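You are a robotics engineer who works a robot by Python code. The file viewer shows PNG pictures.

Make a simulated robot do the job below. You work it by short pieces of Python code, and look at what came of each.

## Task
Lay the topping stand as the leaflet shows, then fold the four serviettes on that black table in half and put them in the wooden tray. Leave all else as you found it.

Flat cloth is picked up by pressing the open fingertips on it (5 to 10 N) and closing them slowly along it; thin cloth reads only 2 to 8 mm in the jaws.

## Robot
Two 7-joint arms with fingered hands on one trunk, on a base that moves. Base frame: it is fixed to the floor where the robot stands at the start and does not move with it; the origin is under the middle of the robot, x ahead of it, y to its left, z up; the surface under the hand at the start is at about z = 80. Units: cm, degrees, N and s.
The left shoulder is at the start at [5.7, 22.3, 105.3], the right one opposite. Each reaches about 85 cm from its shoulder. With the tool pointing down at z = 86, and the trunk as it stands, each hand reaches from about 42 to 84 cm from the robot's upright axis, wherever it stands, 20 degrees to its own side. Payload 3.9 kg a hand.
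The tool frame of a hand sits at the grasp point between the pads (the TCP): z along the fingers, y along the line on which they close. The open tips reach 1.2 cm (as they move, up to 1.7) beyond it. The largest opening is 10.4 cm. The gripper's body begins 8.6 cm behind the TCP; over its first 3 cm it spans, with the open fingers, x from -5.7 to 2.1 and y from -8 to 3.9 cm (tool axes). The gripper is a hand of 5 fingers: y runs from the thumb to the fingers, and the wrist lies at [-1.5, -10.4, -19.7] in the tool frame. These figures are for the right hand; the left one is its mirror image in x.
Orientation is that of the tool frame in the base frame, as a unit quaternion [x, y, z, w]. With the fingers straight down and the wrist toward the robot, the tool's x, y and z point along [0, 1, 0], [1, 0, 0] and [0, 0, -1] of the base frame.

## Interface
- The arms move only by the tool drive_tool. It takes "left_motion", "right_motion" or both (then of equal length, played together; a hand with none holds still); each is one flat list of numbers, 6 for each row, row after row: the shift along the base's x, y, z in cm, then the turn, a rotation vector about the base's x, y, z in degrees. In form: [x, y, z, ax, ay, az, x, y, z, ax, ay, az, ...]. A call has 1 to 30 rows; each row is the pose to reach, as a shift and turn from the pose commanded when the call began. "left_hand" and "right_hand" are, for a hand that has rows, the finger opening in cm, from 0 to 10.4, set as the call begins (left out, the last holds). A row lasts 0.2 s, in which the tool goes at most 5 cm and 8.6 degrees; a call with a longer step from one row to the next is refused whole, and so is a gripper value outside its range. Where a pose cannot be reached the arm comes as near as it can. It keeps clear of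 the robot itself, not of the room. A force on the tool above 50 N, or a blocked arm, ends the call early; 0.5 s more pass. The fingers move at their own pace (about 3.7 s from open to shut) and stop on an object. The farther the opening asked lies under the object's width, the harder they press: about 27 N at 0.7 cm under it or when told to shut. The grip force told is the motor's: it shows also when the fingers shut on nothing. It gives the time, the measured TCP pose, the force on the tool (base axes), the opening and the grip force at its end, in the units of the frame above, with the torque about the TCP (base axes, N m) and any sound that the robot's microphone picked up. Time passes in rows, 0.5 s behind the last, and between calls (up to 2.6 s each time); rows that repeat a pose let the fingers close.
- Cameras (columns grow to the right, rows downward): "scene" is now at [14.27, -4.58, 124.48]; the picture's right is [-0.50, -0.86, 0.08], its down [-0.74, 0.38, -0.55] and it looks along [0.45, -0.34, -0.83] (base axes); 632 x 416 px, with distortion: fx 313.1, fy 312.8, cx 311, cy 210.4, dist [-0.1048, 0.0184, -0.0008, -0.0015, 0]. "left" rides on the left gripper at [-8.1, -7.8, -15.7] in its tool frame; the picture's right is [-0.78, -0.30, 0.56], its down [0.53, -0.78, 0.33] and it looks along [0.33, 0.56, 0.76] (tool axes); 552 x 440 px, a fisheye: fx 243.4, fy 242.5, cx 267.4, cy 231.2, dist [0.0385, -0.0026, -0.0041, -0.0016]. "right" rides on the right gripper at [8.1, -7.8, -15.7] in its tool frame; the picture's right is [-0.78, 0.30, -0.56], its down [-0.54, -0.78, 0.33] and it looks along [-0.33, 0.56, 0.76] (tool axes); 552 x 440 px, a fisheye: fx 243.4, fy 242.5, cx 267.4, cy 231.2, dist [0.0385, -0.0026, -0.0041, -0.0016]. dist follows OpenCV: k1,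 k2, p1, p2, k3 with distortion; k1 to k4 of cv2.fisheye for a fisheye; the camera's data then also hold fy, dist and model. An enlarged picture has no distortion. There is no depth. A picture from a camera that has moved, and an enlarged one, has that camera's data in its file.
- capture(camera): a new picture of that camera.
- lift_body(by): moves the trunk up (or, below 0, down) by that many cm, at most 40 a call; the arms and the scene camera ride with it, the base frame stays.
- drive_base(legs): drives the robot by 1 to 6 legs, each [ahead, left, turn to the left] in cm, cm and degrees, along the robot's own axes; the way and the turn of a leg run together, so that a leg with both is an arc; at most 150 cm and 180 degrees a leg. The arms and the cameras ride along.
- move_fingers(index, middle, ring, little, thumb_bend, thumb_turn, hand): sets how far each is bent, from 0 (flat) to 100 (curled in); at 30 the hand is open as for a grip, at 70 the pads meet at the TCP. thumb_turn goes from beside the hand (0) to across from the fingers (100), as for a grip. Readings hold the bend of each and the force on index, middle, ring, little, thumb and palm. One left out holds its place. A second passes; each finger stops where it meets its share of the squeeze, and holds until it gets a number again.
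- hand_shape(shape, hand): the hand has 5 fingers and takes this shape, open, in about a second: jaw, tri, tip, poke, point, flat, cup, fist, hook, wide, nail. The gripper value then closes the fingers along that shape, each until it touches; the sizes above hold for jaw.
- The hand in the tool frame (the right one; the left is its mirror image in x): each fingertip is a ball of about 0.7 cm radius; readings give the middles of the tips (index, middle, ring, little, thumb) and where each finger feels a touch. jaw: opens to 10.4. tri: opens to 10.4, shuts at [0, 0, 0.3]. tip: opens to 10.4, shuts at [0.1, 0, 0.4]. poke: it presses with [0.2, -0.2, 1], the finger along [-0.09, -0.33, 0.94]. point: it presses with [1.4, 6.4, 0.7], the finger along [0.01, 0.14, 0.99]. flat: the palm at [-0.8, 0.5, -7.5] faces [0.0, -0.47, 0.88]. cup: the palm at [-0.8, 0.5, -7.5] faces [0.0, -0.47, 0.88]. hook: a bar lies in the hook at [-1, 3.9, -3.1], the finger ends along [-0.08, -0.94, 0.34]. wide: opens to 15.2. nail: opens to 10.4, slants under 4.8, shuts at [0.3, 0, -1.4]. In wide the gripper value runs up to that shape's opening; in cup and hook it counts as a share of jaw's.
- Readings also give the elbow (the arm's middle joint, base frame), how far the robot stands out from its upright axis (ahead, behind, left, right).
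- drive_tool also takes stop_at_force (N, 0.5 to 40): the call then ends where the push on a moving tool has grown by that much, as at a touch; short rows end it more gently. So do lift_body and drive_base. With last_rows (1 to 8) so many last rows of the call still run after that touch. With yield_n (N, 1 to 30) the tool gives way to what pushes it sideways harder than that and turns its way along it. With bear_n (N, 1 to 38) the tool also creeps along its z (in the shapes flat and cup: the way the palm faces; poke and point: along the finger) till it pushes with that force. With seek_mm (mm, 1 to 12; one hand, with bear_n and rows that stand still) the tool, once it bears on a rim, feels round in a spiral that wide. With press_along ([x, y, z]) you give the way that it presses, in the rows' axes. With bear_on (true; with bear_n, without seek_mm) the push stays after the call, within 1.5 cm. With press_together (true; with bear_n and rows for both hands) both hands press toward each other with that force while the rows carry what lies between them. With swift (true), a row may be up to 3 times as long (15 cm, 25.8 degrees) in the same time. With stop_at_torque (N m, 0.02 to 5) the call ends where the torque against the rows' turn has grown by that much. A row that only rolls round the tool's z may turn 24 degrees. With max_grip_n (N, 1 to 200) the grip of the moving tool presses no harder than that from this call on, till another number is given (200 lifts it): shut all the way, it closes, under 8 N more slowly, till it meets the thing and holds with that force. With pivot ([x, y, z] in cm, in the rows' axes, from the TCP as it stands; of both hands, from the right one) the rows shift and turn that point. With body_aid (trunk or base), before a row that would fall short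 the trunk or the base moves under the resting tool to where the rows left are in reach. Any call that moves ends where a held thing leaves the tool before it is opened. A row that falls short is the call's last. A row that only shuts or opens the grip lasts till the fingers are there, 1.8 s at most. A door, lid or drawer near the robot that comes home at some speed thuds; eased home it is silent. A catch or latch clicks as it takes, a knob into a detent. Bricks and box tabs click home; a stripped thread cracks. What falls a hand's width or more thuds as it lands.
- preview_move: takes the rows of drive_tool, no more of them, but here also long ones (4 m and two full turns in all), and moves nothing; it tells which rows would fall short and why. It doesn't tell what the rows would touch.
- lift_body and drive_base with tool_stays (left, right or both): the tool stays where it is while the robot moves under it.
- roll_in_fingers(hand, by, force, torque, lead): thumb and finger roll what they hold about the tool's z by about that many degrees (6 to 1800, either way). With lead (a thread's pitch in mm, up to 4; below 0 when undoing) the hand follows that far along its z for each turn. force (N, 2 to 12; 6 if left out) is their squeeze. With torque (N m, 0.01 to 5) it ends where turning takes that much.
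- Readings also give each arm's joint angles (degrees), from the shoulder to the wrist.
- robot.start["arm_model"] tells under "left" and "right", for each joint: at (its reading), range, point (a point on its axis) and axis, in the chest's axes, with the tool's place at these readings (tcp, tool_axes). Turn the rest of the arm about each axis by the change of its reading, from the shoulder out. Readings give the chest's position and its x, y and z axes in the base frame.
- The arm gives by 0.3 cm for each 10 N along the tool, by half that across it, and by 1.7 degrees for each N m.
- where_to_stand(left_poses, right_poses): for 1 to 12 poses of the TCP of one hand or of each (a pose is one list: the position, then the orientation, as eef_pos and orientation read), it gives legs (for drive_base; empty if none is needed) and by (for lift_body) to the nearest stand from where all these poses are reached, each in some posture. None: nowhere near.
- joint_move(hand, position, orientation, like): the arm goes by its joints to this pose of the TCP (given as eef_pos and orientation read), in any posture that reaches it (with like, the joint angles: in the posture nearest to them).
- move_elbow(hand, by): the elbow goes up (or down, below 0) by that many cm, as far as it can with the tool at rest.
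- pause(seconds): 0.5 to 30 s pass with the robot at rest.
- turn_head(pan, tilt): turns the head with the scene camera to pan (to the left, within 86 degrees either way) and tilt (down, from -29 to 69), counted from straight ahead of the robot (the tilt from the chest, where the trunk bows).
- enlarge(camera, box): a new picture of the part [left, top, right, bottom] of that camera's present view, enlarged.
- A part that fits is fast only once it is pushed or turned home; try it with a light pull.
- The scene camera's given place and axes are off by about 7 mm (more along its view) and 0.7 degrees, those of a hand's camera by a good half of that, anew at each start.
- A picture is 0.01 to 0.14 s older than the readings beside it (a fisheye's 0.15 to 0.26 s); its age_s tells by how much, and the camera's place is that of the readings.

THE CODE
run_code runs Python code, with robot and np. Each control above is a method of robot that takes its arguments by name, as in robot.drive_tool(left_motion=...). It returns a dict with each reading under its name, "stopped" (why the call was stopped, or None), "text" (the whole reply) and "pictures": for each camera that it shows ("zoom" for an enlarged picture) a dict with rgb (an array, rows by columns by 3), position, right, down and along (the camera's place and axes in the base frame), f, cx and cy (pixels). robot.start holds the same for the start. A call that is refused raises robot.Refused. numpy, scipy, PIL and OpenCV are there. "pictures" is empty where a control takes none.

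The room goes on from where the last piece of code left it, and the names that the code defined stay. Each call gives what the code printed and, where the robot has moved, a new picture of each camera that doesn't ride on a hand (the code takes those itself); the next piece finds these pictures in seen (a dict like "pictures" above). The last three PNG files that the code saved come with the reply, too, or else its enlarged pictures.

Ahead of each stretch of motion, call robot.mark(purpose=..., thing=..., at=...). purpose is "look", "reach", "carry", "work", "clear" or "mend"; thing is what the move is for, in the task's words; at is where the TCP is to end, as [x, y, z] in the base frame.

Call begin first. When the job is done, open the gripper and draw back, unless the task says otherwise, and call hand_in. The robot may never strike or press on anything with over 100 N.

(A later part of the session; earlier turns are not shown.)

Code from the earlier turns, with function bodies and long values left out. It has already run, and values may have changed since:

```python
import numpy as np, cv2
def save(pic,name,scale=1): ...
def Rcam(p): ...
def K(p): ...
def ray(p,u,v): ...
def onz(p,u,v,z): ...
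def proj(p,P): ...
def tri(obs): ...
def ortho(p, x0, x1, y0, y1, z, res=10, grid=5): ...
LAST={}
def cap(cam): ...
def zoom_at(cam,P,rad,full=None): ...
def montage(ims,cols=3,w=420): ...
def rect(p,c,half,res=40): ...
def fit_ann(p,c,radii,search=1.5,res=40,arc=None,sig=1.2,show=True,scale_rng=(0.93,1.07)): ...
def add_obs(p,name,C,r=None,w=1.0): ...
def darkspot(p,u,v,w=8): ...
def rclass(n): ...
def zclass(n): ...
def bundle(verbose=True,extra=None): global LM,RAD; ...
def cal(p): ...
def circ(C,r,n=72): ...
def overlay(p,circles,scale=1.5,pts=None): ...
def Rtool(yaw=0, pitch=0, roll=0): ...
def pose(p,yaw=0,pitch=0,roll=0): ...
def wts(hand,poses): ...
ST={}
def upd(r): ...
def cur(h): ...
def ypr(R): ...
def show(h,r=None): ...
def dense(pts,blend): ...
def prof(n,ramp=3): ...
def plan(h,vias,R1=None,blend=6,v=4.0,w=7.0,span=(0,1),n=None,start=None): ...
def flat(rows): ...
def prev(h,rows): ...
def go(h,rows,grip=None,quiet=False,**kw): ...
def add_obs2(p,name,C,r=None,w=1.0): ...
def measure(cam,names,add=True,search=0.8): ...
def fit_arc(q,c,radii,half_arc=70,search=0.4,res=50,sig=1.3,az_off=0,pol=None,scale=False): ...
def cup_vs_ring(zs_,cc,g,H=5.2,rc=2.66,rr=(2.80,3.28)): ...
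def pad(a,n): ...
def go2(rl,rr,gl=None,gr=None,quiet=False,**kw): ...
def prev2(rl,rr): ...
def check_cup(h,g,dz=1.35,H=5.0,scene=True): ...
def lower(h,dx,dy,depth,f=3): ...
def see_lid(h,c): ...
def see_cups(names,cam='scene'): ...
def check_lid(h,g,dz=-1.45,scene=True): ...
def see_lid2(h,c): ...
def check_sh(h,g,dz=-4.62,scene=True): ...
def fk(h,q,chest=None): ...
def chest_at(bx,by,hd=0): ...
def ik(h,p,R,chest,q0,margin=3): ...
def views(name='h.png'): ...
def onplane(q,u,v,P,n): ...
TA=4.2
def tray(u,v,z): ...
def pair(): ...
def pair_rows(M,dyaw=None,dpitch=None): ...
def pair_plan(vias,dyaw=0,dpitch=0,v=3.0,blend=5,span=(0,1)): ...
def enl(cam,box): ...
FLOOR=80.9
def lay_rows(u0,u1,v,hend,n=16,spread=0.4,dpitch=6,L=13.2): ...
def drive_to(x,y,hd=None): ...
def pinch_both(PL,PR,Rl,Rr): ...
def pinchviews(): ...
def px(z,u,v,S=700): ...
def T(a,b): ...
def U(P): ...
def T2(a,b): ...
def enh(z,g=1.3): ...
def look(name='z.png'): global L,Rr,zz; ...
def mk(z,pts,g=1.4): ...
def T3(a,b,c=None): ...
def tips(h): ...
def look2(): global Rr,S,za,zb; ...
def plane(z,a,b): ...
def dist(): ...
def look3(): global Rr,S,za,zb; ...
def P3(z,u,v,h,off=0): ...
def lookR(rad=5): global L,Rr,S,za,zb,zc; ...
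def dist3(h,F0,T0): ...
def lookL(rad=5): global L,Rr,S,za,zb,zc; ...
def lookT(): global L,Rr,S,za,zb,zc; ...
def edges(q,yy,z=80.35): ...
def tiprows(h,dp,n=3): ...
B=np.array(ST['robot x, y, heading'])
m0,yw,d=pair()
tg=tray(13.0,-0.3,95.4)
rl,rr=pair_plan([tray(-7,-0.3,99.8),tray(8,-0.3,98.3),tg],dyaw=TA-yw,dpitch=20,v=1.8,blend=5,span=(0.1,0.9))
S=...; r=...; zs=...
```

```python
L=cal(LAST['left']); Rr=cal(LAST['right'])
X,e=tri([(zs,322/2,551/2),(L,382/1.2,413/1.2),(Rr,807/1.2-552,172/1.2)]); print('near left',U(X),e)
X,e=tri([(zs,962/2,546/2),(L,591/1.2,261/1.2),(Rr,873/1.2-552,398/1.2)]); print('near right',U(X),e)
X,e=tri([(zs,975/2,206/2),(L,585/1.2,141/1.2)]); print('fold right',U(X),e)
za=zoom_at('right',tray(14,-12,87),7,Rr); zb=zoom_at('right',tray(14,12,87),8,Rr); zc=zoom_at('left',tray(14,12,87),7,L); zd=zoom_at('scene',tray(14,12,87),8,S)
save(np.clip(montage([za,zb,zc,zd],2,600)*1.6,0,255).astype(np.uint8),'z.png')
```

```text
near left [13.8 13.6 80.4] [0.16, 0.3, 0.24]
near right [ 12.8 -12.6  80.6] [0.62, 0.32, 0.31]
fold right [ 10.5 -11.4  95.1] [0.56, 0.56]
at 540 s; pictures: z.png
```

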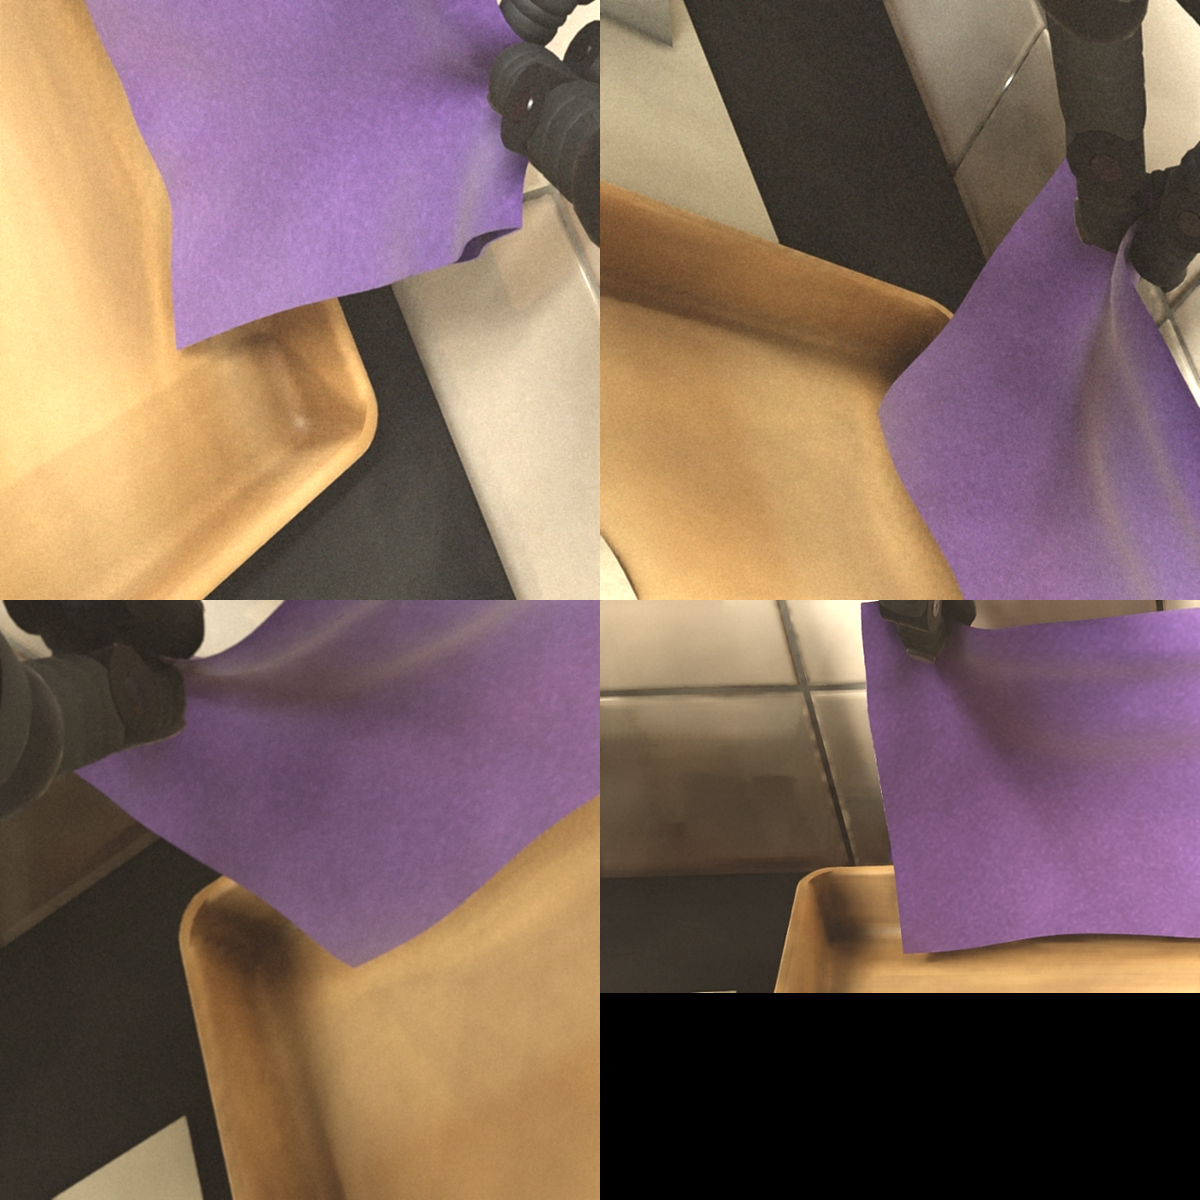

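```python
tg=tray(10.9,-0.4,92.0)
robot.mark(purpose="carry",thing="purple serviette",at=[float(x) for x in tg])
M=[tray(u,-0.4,z) for u,z in [(12.85,95.2),(12.6,94.85),(12.2,94.5),(11.75,94.1),(11.4,93.6),(11.15,93.0),(11.0,92.45),(10.9,92.1),(10.9,92.0)]]
rl,rr=pair_rows(M)
r=prev2(rl,rr)
if 'every row is in reach' in r['text']:
    r=go2(rl,rr)
    print(U(cur('left')[0]),U(cur('right')[0]))
    views(); L=cal(LAST['left']); Rr=cal(LAST['right'])
    S=cal(cap('scene')); zs=zoom_at('scene',tray(9,0,86),17,S)
    save(mk(zs,[],1.3),'s.png',2)
    za=zoom_at('right',tray(13,-12,85),7,Rr); zb=zoom_at('right',tray(13,12,85),8,Rr); zc=zoom_at('left',tray(13,12,85),7,L); zd=zoom_at('scene',tray(13,-12,85),7,S)
    save(np.clip(montage([za,zb,zc,zd],2,600)*1.6,0,255).astype(np.uint8),'z.png')
```

```text
preview 9 every row is in reach
left fingertips at the last pose, as now bent (base frame): [[91.4, -46.6, 91.8], [91.8, -44.8, 91.8], [88.8, -43.3, 98.2], [88.5, -42.1, 98.8], [90.7, -45.5, 91.5]]
right fingertips at the last pose, as now bent (base frame): [[93.4, -63.2, 91.9], [93.4, -65.8, 91.8], [92.0, -67.2, 98.4], [92.5, -68.1, 99.1], [92.6, -64.4, 91.9]]
t 542.9 stopped: None base [15.15, -61.99, -0.2] chest [17.22, -62.19, 106.52]
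  left [ 91.43 -45.61  92.14] ypr [-2.06 20.4   2.26] F [0.5, 0.6, 0.1] w 0.0 grip 12.1 ff [0.1, 0.0, 0.0, 0.1, 0.0, 0.1] q [93.7, 29.1, -78.1, 70.8, 40.8, -55.4, 48.9]
  right [ 92.76 -64.87  91.87] ypr [ 42.92  15.71 -12.35] F [-0.1, -0.2, -0.2] w 0.61 grip 12.1 ff [0.0, 0.1, 0.0, 0.1, 0.1, 0.1] q [90.6, 7.2, -59.3, 43.0, 66.1, -49.5, -20.3]
  >> ["left joints allow a turn about the tool's z of: [70.0, -80.0]", "right joints allow a turn about the tool's z of: [90.0, -10.0]"]
[10.9  9.3 92.1] [ 10.9 -10.   91.9]
at 543 s; pictures: scene, h.png, s.png, z.png
```

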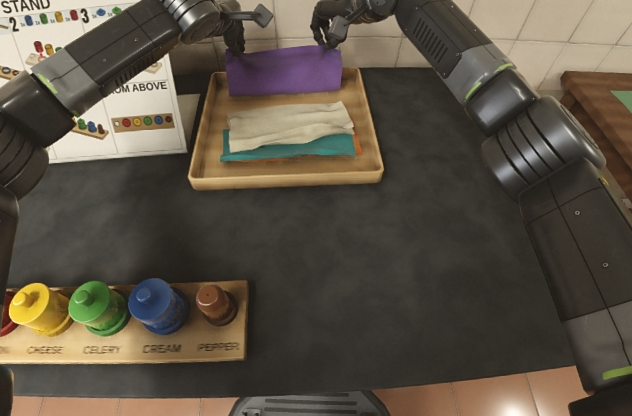

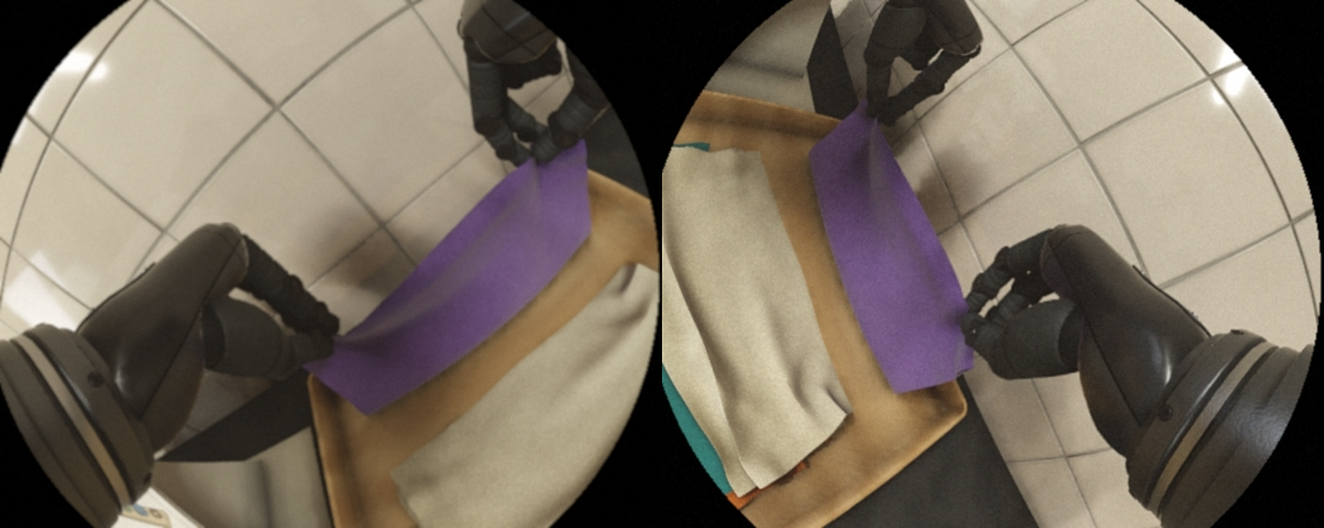

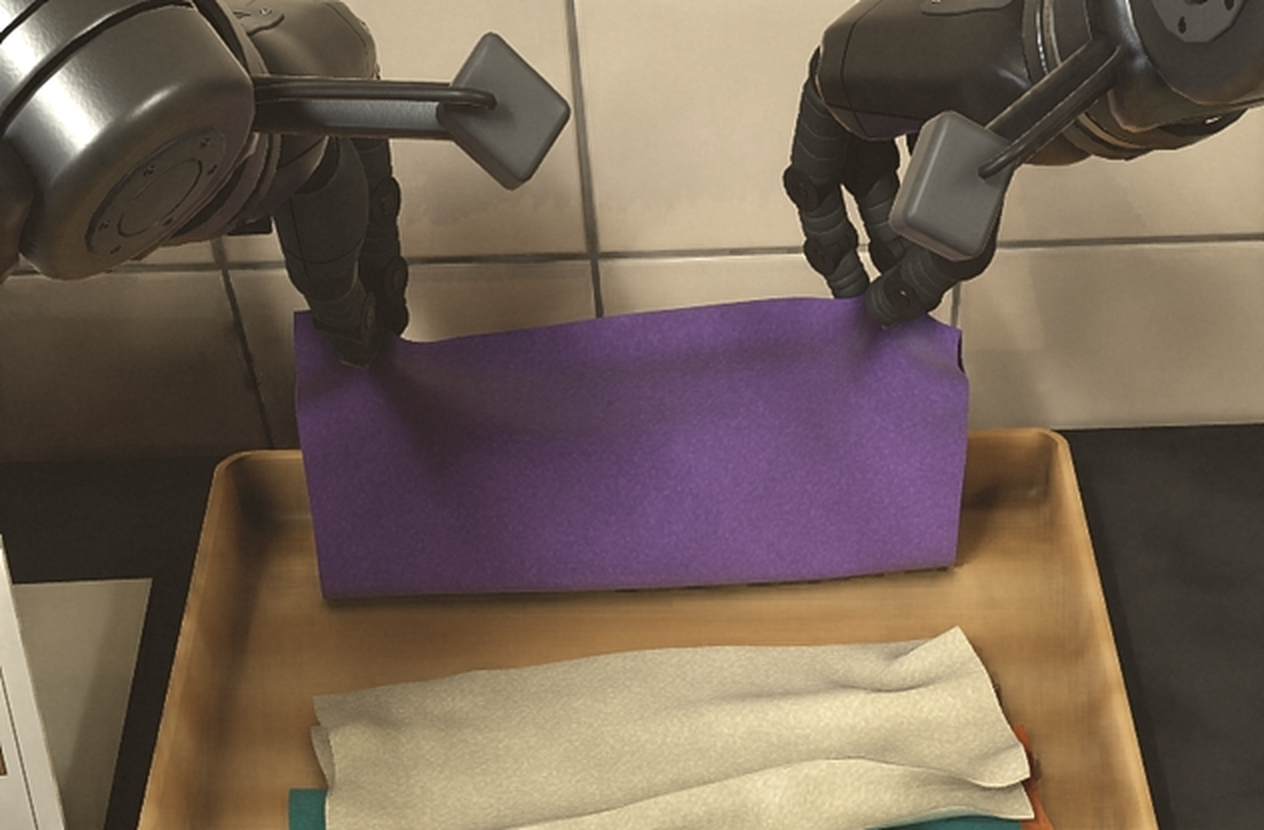

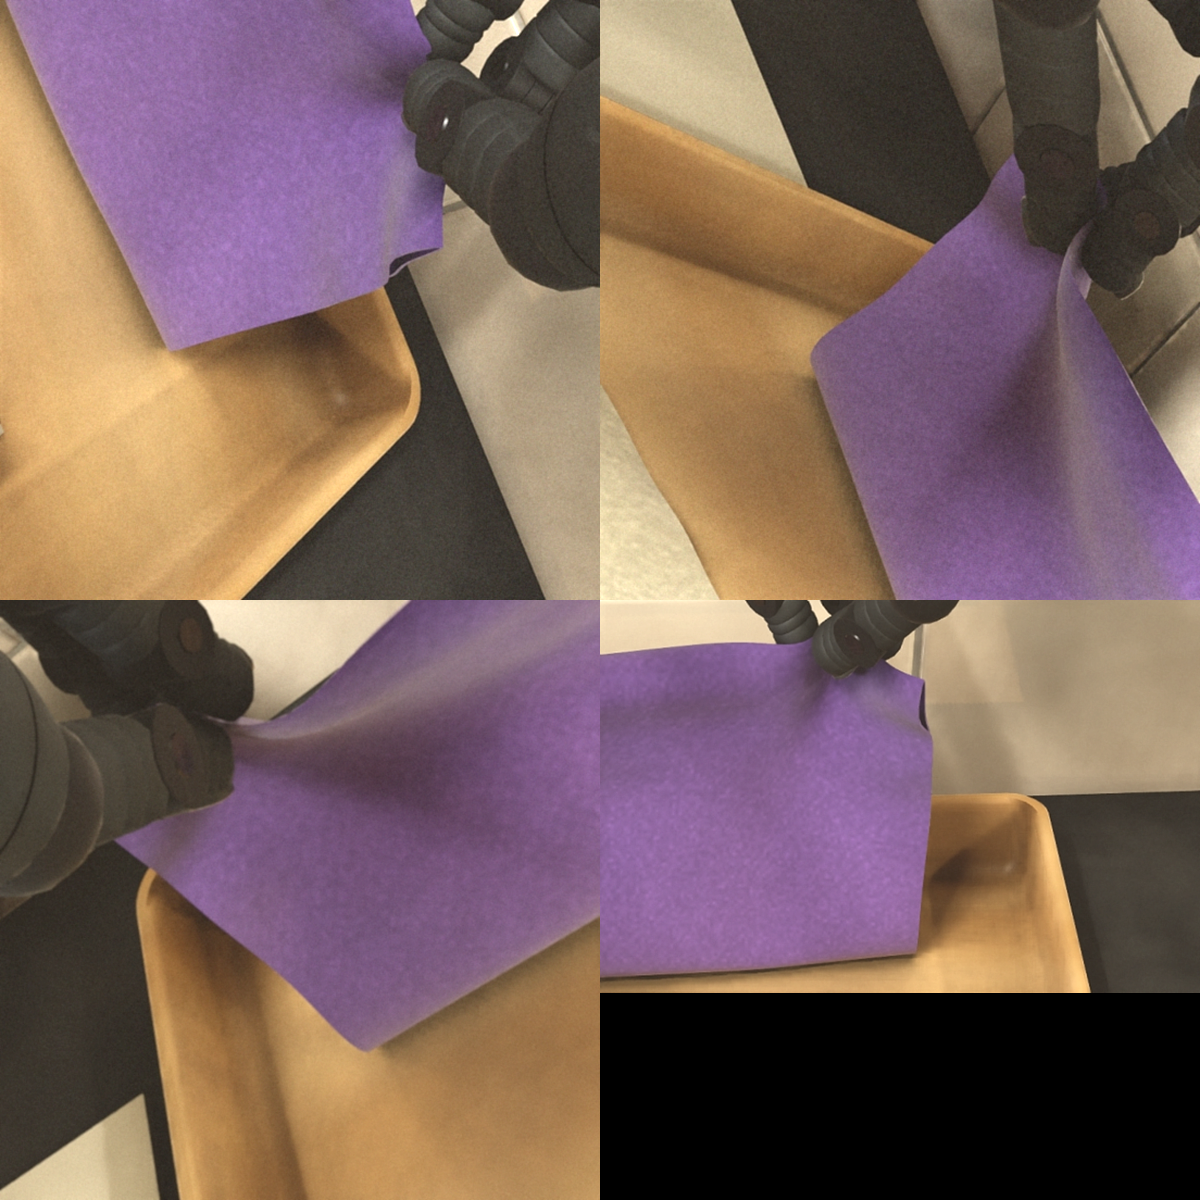

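```python
tg=tray(3.9,-0.4,FLOOR+4.7)
robot.mark(purpose="carry",thing="purple serviette",at=[float(x) for x in tg])
pts=[(10.65,11.0),(10.05,10.75),(9.2,10.3),(8.3,9.7),(7.4,8.95),(6.55,8.1),(5.75,7.2),(5.05,6.3),(4.45,5.5),(4.05,4.9),(3.9,4.7)]
M=[tray(u,-0.4,FLOOR+h) for u,h in pts]; s=prof(len(M),3)
rl,rr=pair_rows(M,None,4*s)
r=prev2(rl,rr)
def lookP():
    global S,L,Rr,zs,za,zb,zc,zd
    views(); L=cal(LAST['left']); Rr=cal(LAST['right'])
    S=cal(cap('scene')); zs=zoom_at('scene',tray(6,0,83),17,S)
    save(mk(zs,[],1.3),'s.png',2)
    za=zoom_at('right',tray(9,-12,82),7,Rr); zb=zoom_at('right',tray(9,11,82),8,Rr); zc=zoom_at('left',tray(9,11,82),7,L); zd=zoom_at('left',tray(9,-11,82),8,L)
    save(np.clip(montage([za,zb,zc,zd],2,600)*1.6,0,255).astype(np.uint8),'z.png')
if 'every row is in reach' in r['text']:
    r=go2(rl,rr)
    print(U(cur('left')[0]),U(cur('right')[0]))
    lookP()
```

```text
preview 11 every row is in reach
left fingertips at the last pose, as now bent (base frame): [[84.5, -47.2, 85.4], [84.8, -45.4, 85.4], [81.4, -43.9, 91.6], [81.1, -42.7, 92.2], [83.7, -46.1, 85.0]]
right fingertips at the last pose, as now bent (base frame): [[86.4, -63.8, 85.6], [86.4, -66.3, 85.5], [84.5, -67.8, 91.9], [85.1, -68.7, 92.6], [85.6, -64.9, 85.5]]
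t 545.7 stopped: None base [15.15, -61.99, -0.2] chest [17.18, -62.2, 106.47]
  left [ 84.39 -46.2   85.69] ypr [-1.88 24.37  2.81] F [0.6, 0.7, 0.3] w 0.0 grip 11.8 ff [0.0, 0.0, 0.0, 0.1, 0.0, 0.0] q [84.2, 38.1, -80.1, 93.2, 22.9, -59.6, 66.5]
  right [ 85.74 -65.54  85.44] ypr [ 41.93  18.83 -14.91] F [-0.4, -0.1, 0.1] w 0.61 grip 12.0 ff [0.1, 0.0, 0.0, 0.0, 0.0, 0.1] q [77.1, 21.1, -62.4, 75.6, 48.5, -47.2, 1.3]
  >> ["left joints allow a turn about the tool's z of: [40.0, -140.0]", "right joints allow a turn about the tool's z of: [130.0, -70.0]"]
[ 3.9  9.2 85.7] [  3.8 -10.1  85.4]
at 546 s; pictures: scene, h.png, s.png, z.png
```

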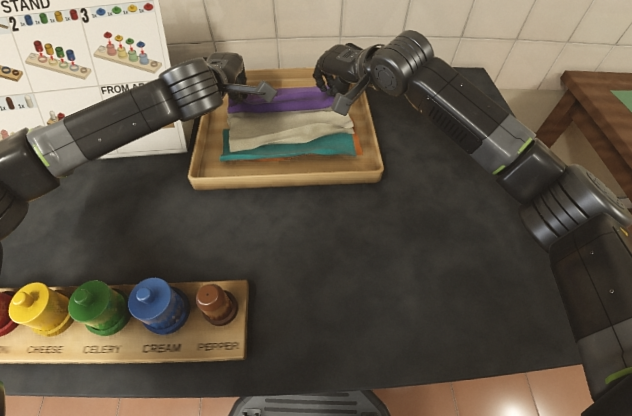

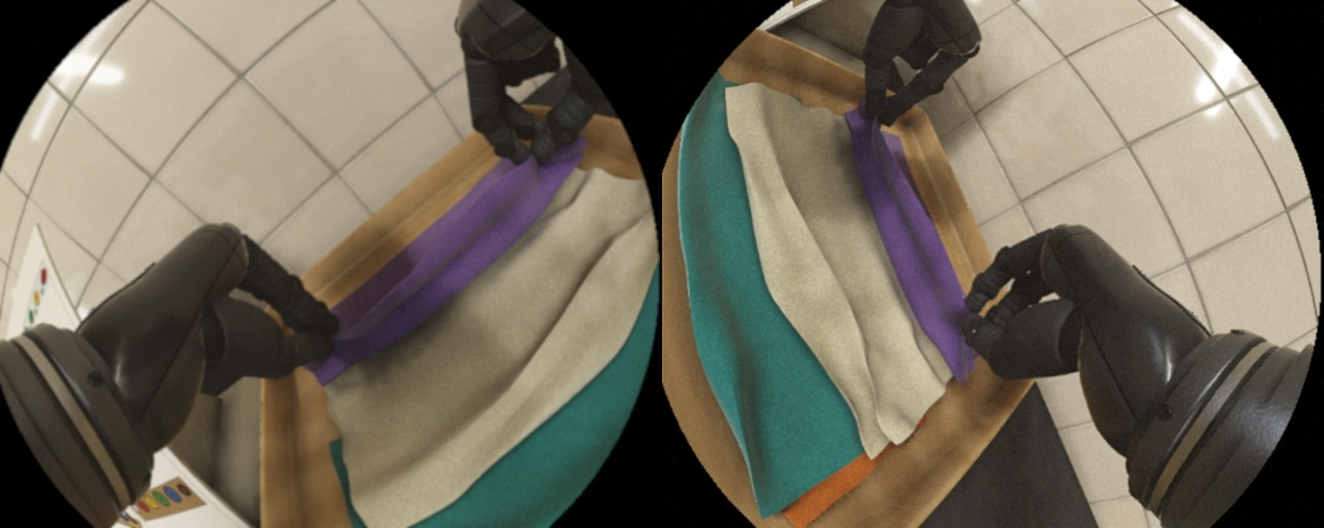

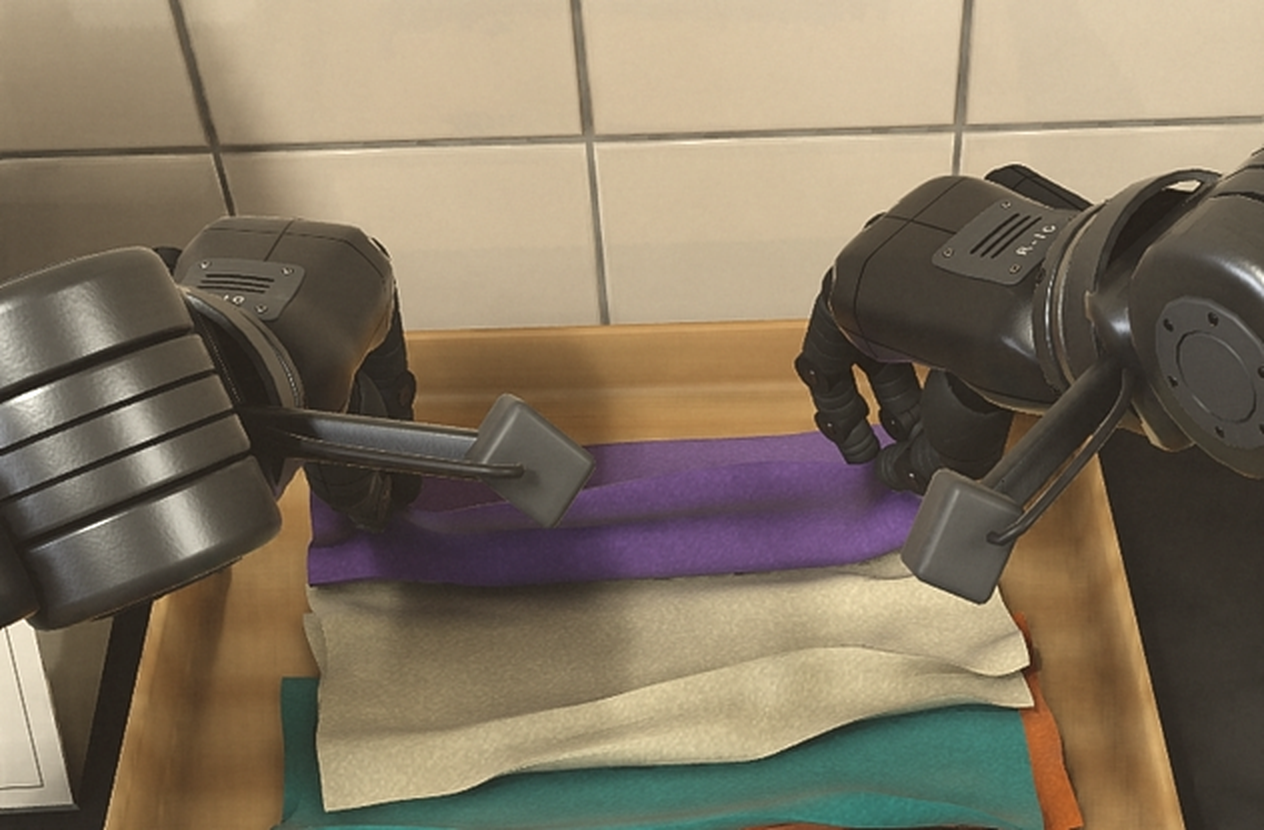

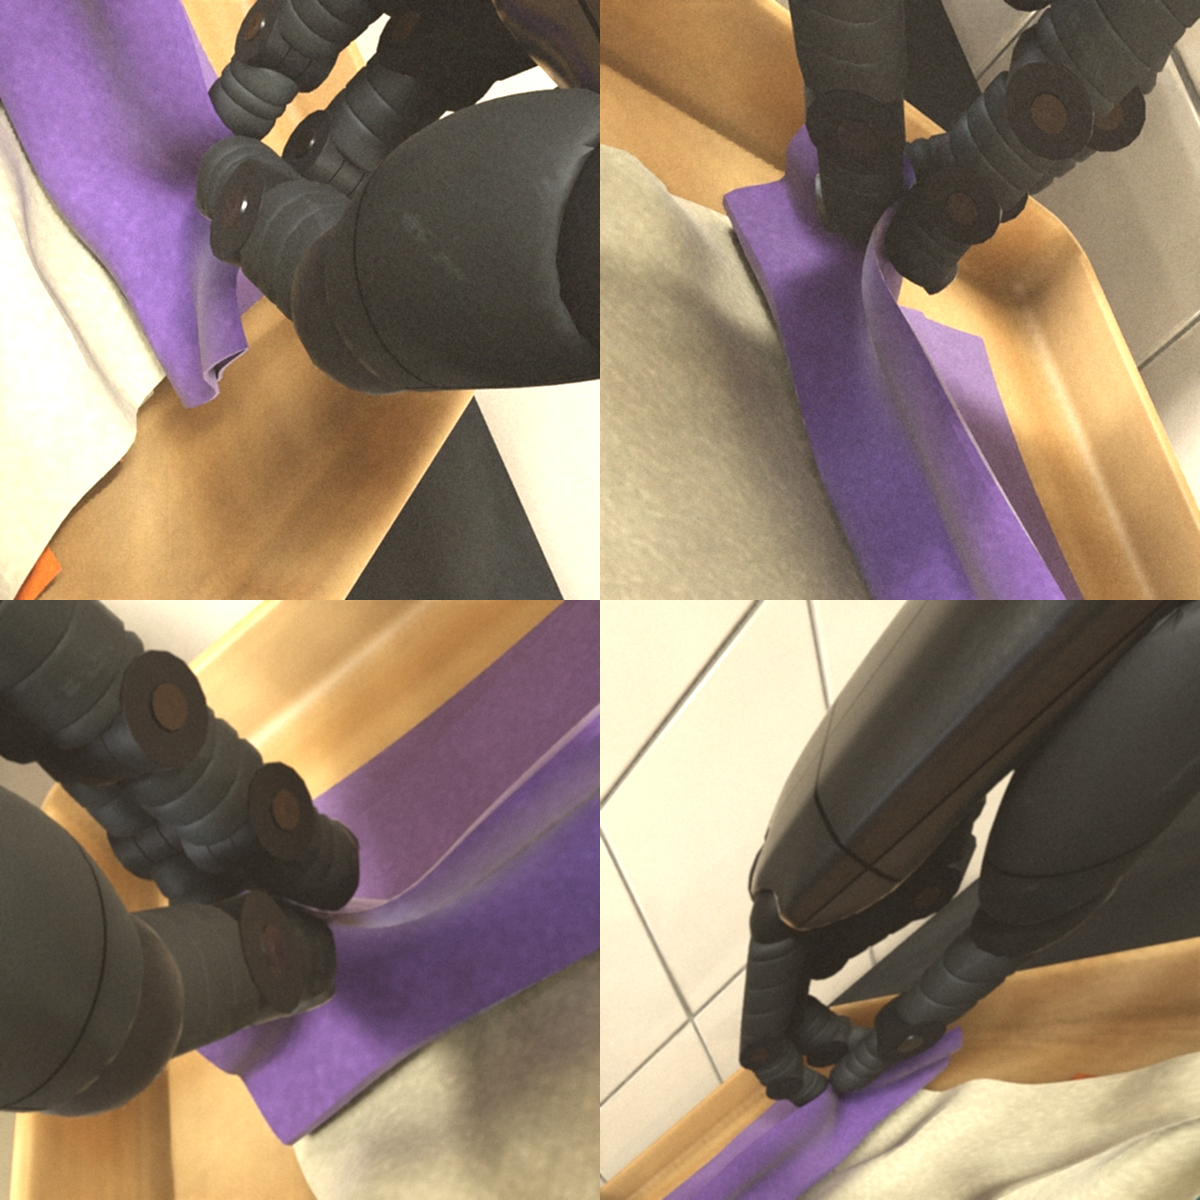

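```python
k=552/600
for p in ((332,317),(382,337),(303,307)):
    print(p,U(onz(zb,p[0]*k,p[1]*k,81.2)))
for p in ((600,443),(820,432),(880,426)):
    print(p,U(onz(zs,p[0]/2,p[1]/2,81.2)))
z1=zoom_at('right',tray(11.5,11,81.2),4,Rr); z2=zoom_at('right',tray(11,0,81.2),7,Rr); z3=zoom_at('left',tray(11,-2,81.2),8,L); z4=zoom_at('scene',tray(11,-5,81.2),8,S)
def st(z,g=1.6):
    return np.clip(z['rgb']*g,0,255).astype(np.uint8)
save(montage([st(z1,1.9),st(z2,1.9),st(z3,2.2),st(z4,1.9)],2,640),'z.png')
```

```text
(332, 317) [ 9.2 12.3 81.2]
(382, 337) [11.3 12.6 81.2]
(303, 307) [ 8.1 12.1 81.2]
(600, 443) [10.7  2.2 81.2]
(820, 432) [10.9 -6.6 81.2]
(880, 426) [11.1 -9.  81.2]
at 546 s; pictures: z.png
```

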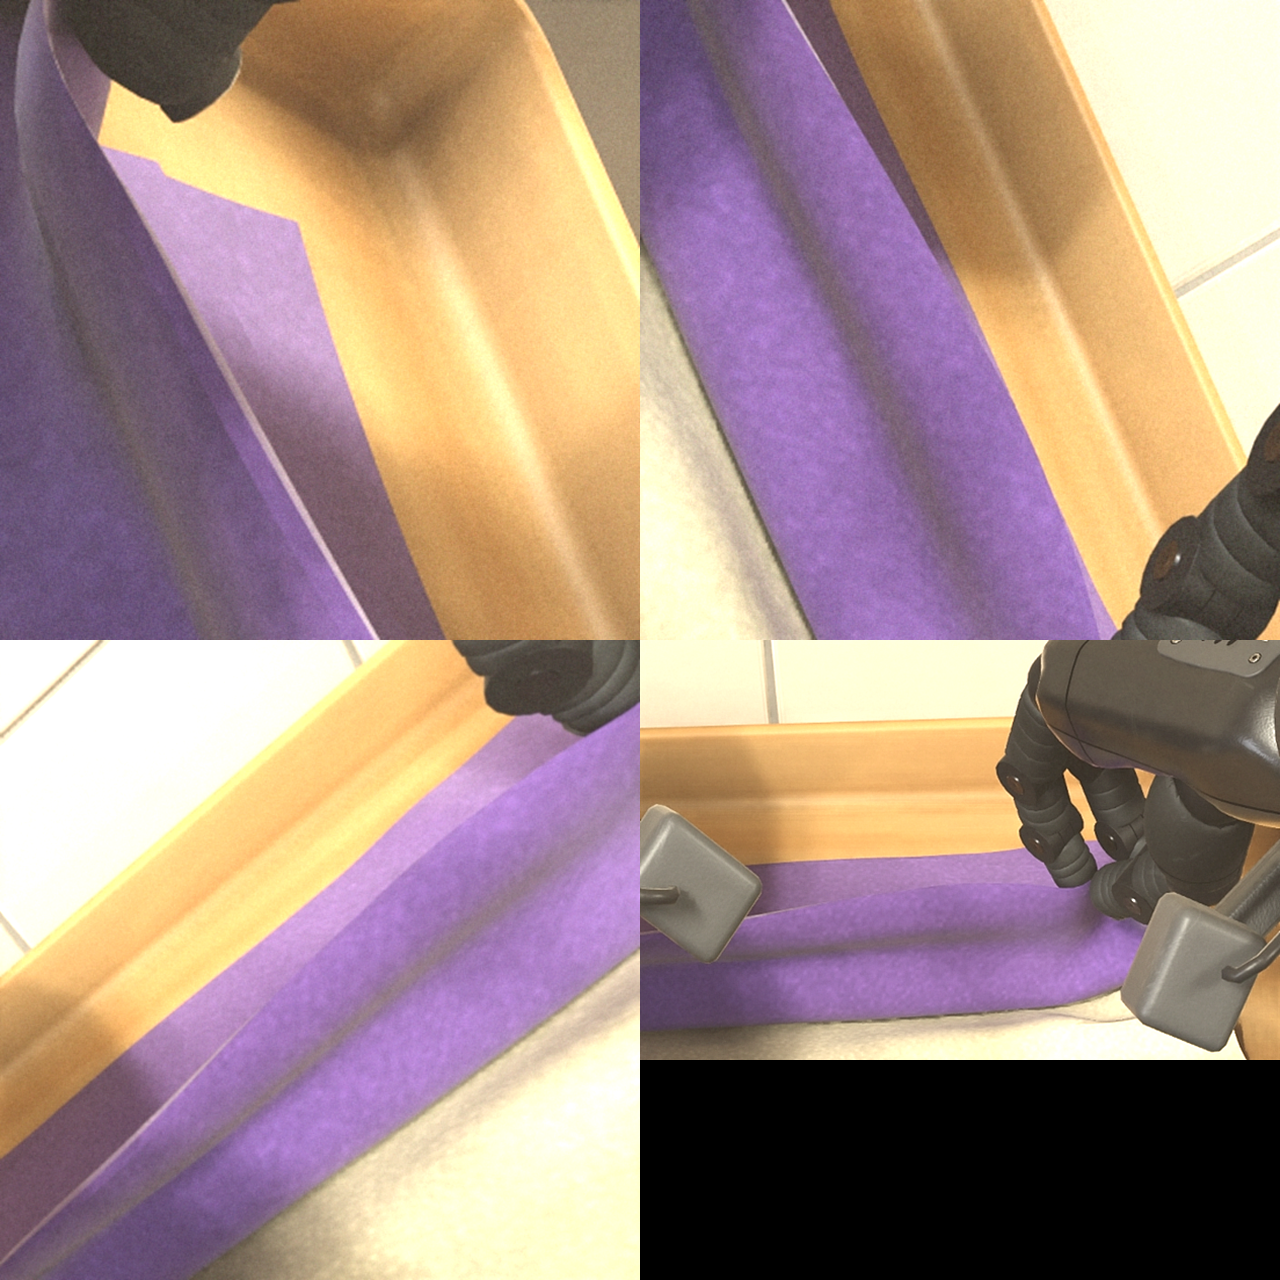

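```python
tg=tray(0.9,-0.4,FLOOR+3.6)
robot.mark(purpose="carry",thing="purple serviette",at=[float(x) for x in tg])
s=prof(7,3)
M=[tray(3.9-3.0*a,-0.4,FLOOR+4.7-1.1*a**1.3) for a in s]
rl,rr=pair_rows(M,None,0*s)
r=prev2(rl,rr)
if 'every row is in reach' in r['text']:
    r=go2(rl,rr)
    print(U(cur('left')[0]),U(cur('right')[0]))
    lookP()
    z1=zoom_at('right',tray(9,11,81.2),5,Rr); z2=zoom_at('right',tray(8,-12,81.2),6,Rr); z3=zoom_at('left',tray(9,-10,81.2),7,L); z4=zoom_at('scene',tray(8,-10,81.2),7,S)
    save(montage([st(z1,1.9),st(z2,1.9),st(z3,2.2),st(z4,1.9)],2,640),'z.png')
```

```text
preview 7 every row is in reach
left fingertips at the last pose, as now bent (base frame): [[81.5, -47.3, 84.4], [81.9, -45.5, 84.3], [78.5, -44.0, 90.6], [78.2, -42.8, 91.1], [80.7, -46.3, 83.9]]
right fingertips at the last pose, as now bent (base frame): [[83.5, -64.0, 84.5], [83.5, -66.5, 84.4], [81.6, -67.9, 90.9], [82.1, -68.9, 91.6], [82.7, -65.1, 84.4]]
t 548.1 stopped: None base [15.15, -61.99, -0.2] chest [17.15, -62.21, 106.47]
  left [ 81.5  -46.32  84.66] ypr [-1.88 24.37  2.81] F [0.5, 0.7, 0.4] w 0.0 grip 11.8 ff [0.0, 0.1, 0.0, 0.0, 0.0, 0.0] q [81.7, 40.7, -79.9, 100.1, 19.9, -62.9, 69.3]
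  right [ 82.87 -65.73  84.39] ypr [ 42.11  18.75 -14.83] F [0.0, -0.1, 0.0] w 0.61 grip 12.2 ff [0.0, 0.0, 0.0, 0.1, 0.1, 0.1] q [73.9, 24.2, -62.1, 83.8, 44.2, -49.2, 6.3]
  >> ["left joints allow a turn about the tool's z of: [50.0, -140.0]", "right joints allow a turn about the tool's z of: [150.0, -90.0]"]
[ 1.   9.3 84.7] [  0.9 -10.1  84.4]
at 548 s; pictures: scene, h.png, s.png, z.png
```

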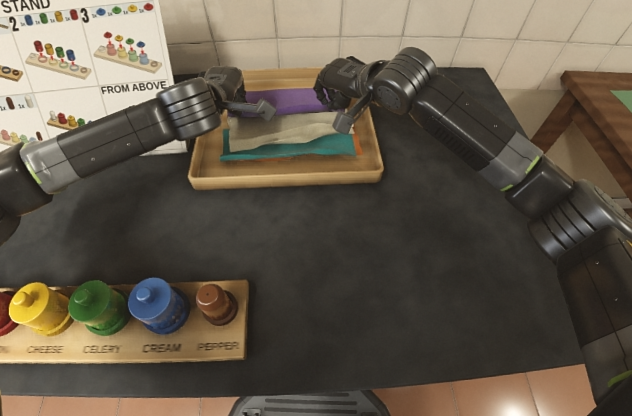

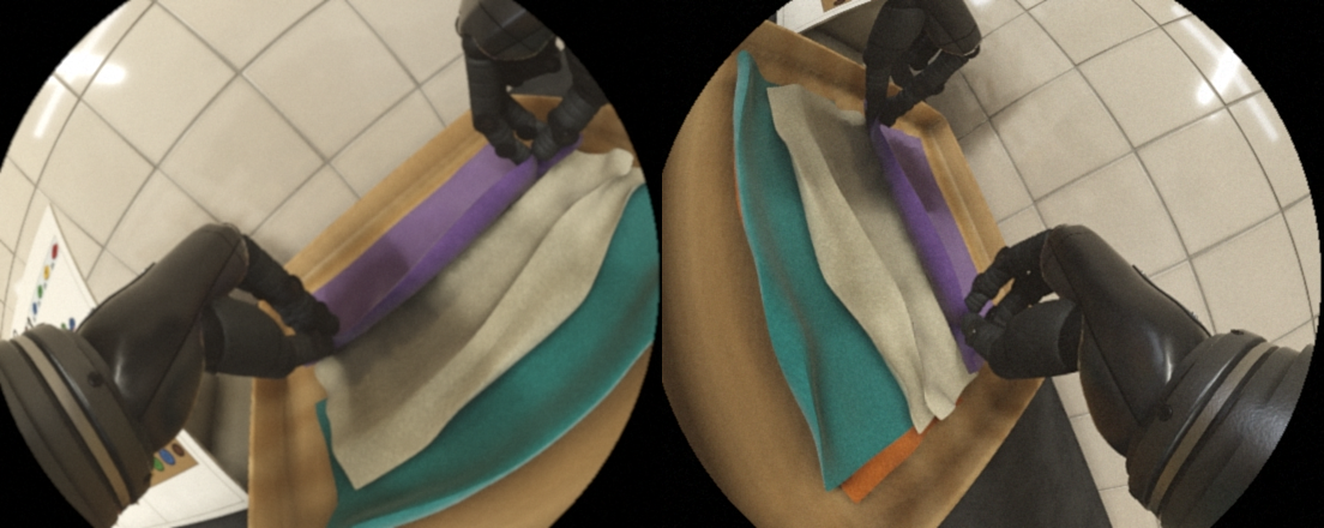

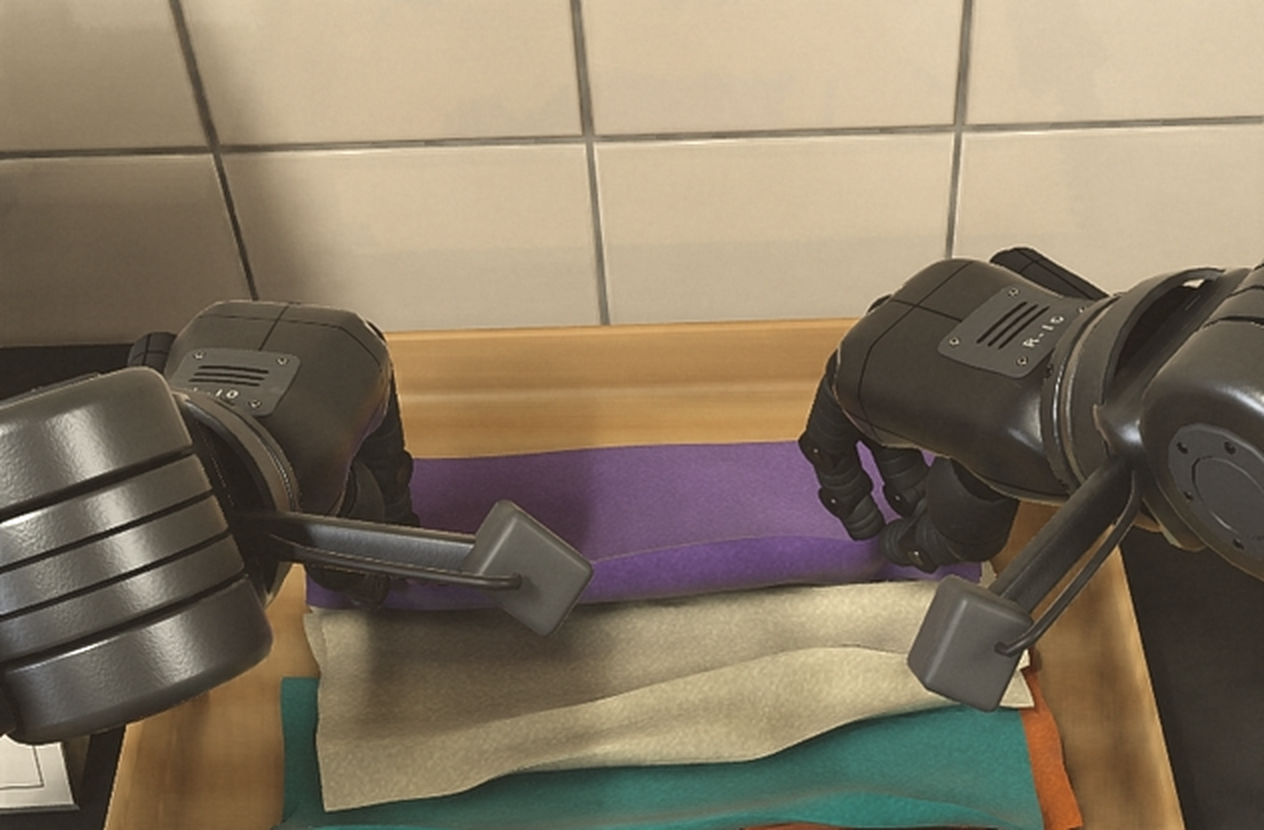

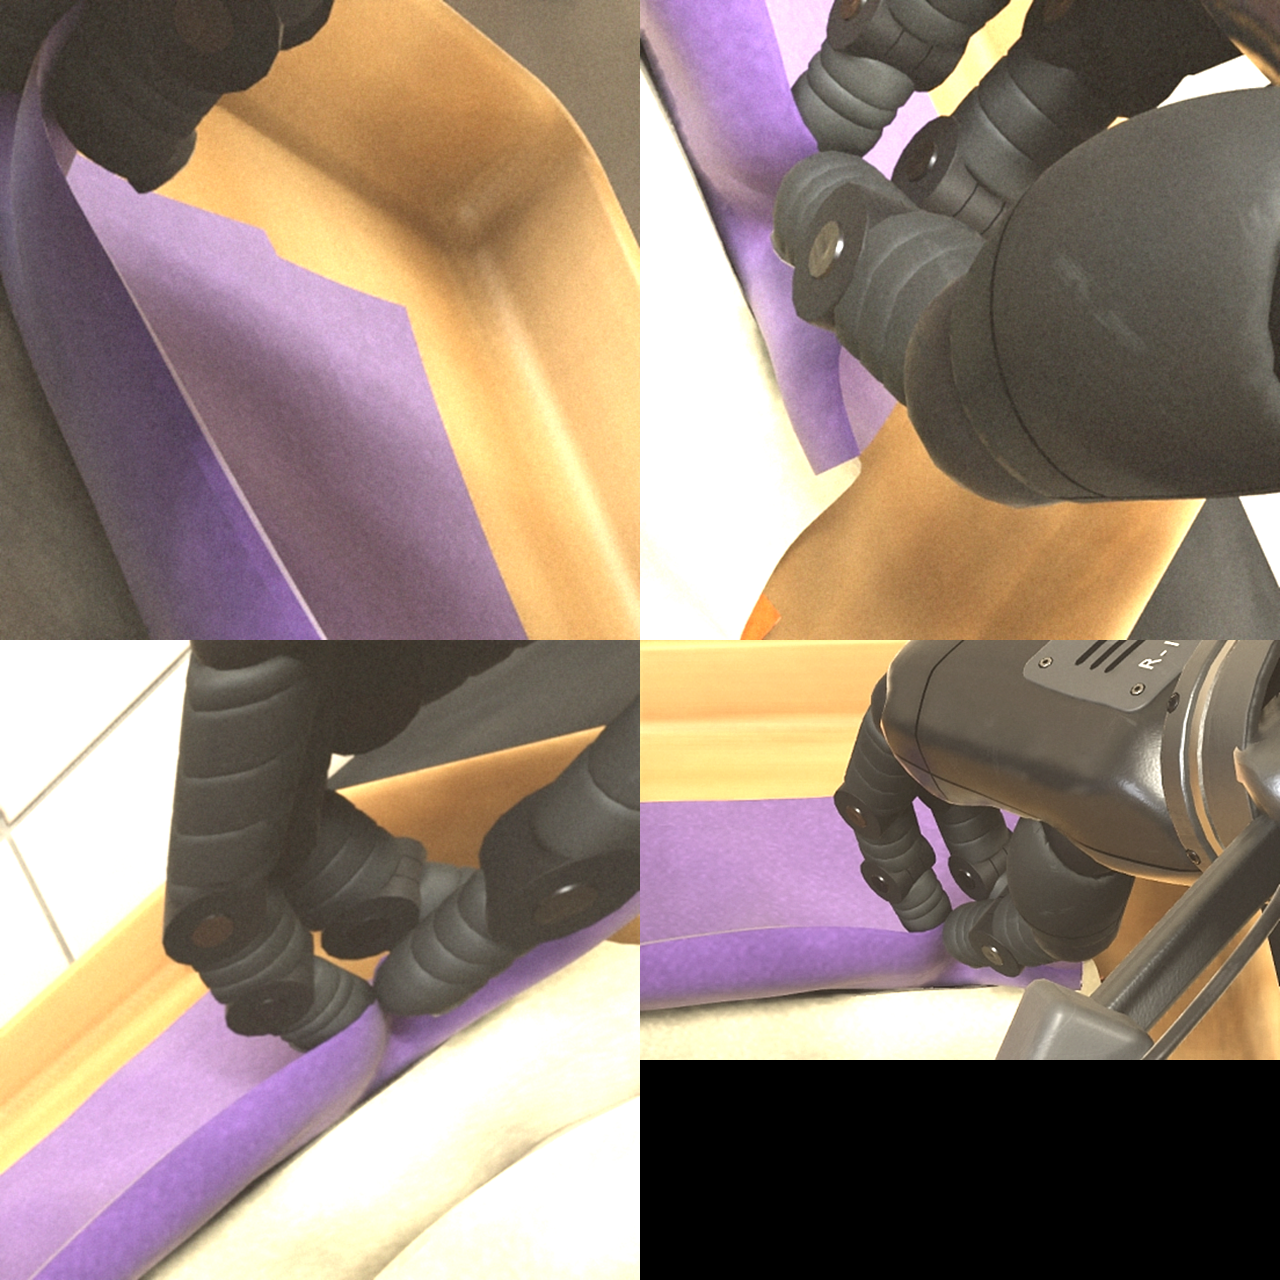

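```python
k=552/640
for p in ((265,230),(278,257),(405,307),(80,155),(525,638)):
    print(p,U(onz(z1,p[0]*k,p[1]*k,81.2)))
for p in ((420,458),(600,448),(800,441)):
    print(p,U(onz(zs,p[0]/2,p[1]/2,81.2)))
z1b=zoom_at('right',tray(8.5,10,81.2),3.5,Rr); z2b=zoom_at('left',tray(8,3,81.2),5,L); z3b=zoom_at('scene',tray(8,0,81.2),6,S); z4b=zoom_at('right',tray(8,-4,81.2),5,Rr)
def hp(z,s1=2.0,s2=25,g=9):
    im=z['rgb'].astype(np.float32).mean(2); a=cv2.GaussianBlur(im,(0,0),s1); b=cv2.GaussianBlur(im,(0,0),s2)
    o=np.clip(128+g*100*(a-b)/(b+5),0,255).astype(np.uint8); return np.dstack([o]*3)
save(montage([hp(z1b),hp(z2b),hp(z3b),hp(z4b)],2,640),'z.png')
```

```text
(265, 230) [ 7.9 12.4 81.2]
(278, 257) [ 7.9 11.9 81.2]
(405, 307) [11.  12.4 81.2]
(80, 155) [ 4.2 11.7 81.2]
(525, 638) [10.1  6.3 81.2]
(420, 458) [10.1  9.2 81.2]
(600, 448) [10.3  2.2 81.2]
(800, 441) [10.4 -5.7 81.2]
at 548 s; pictures: z.png
```

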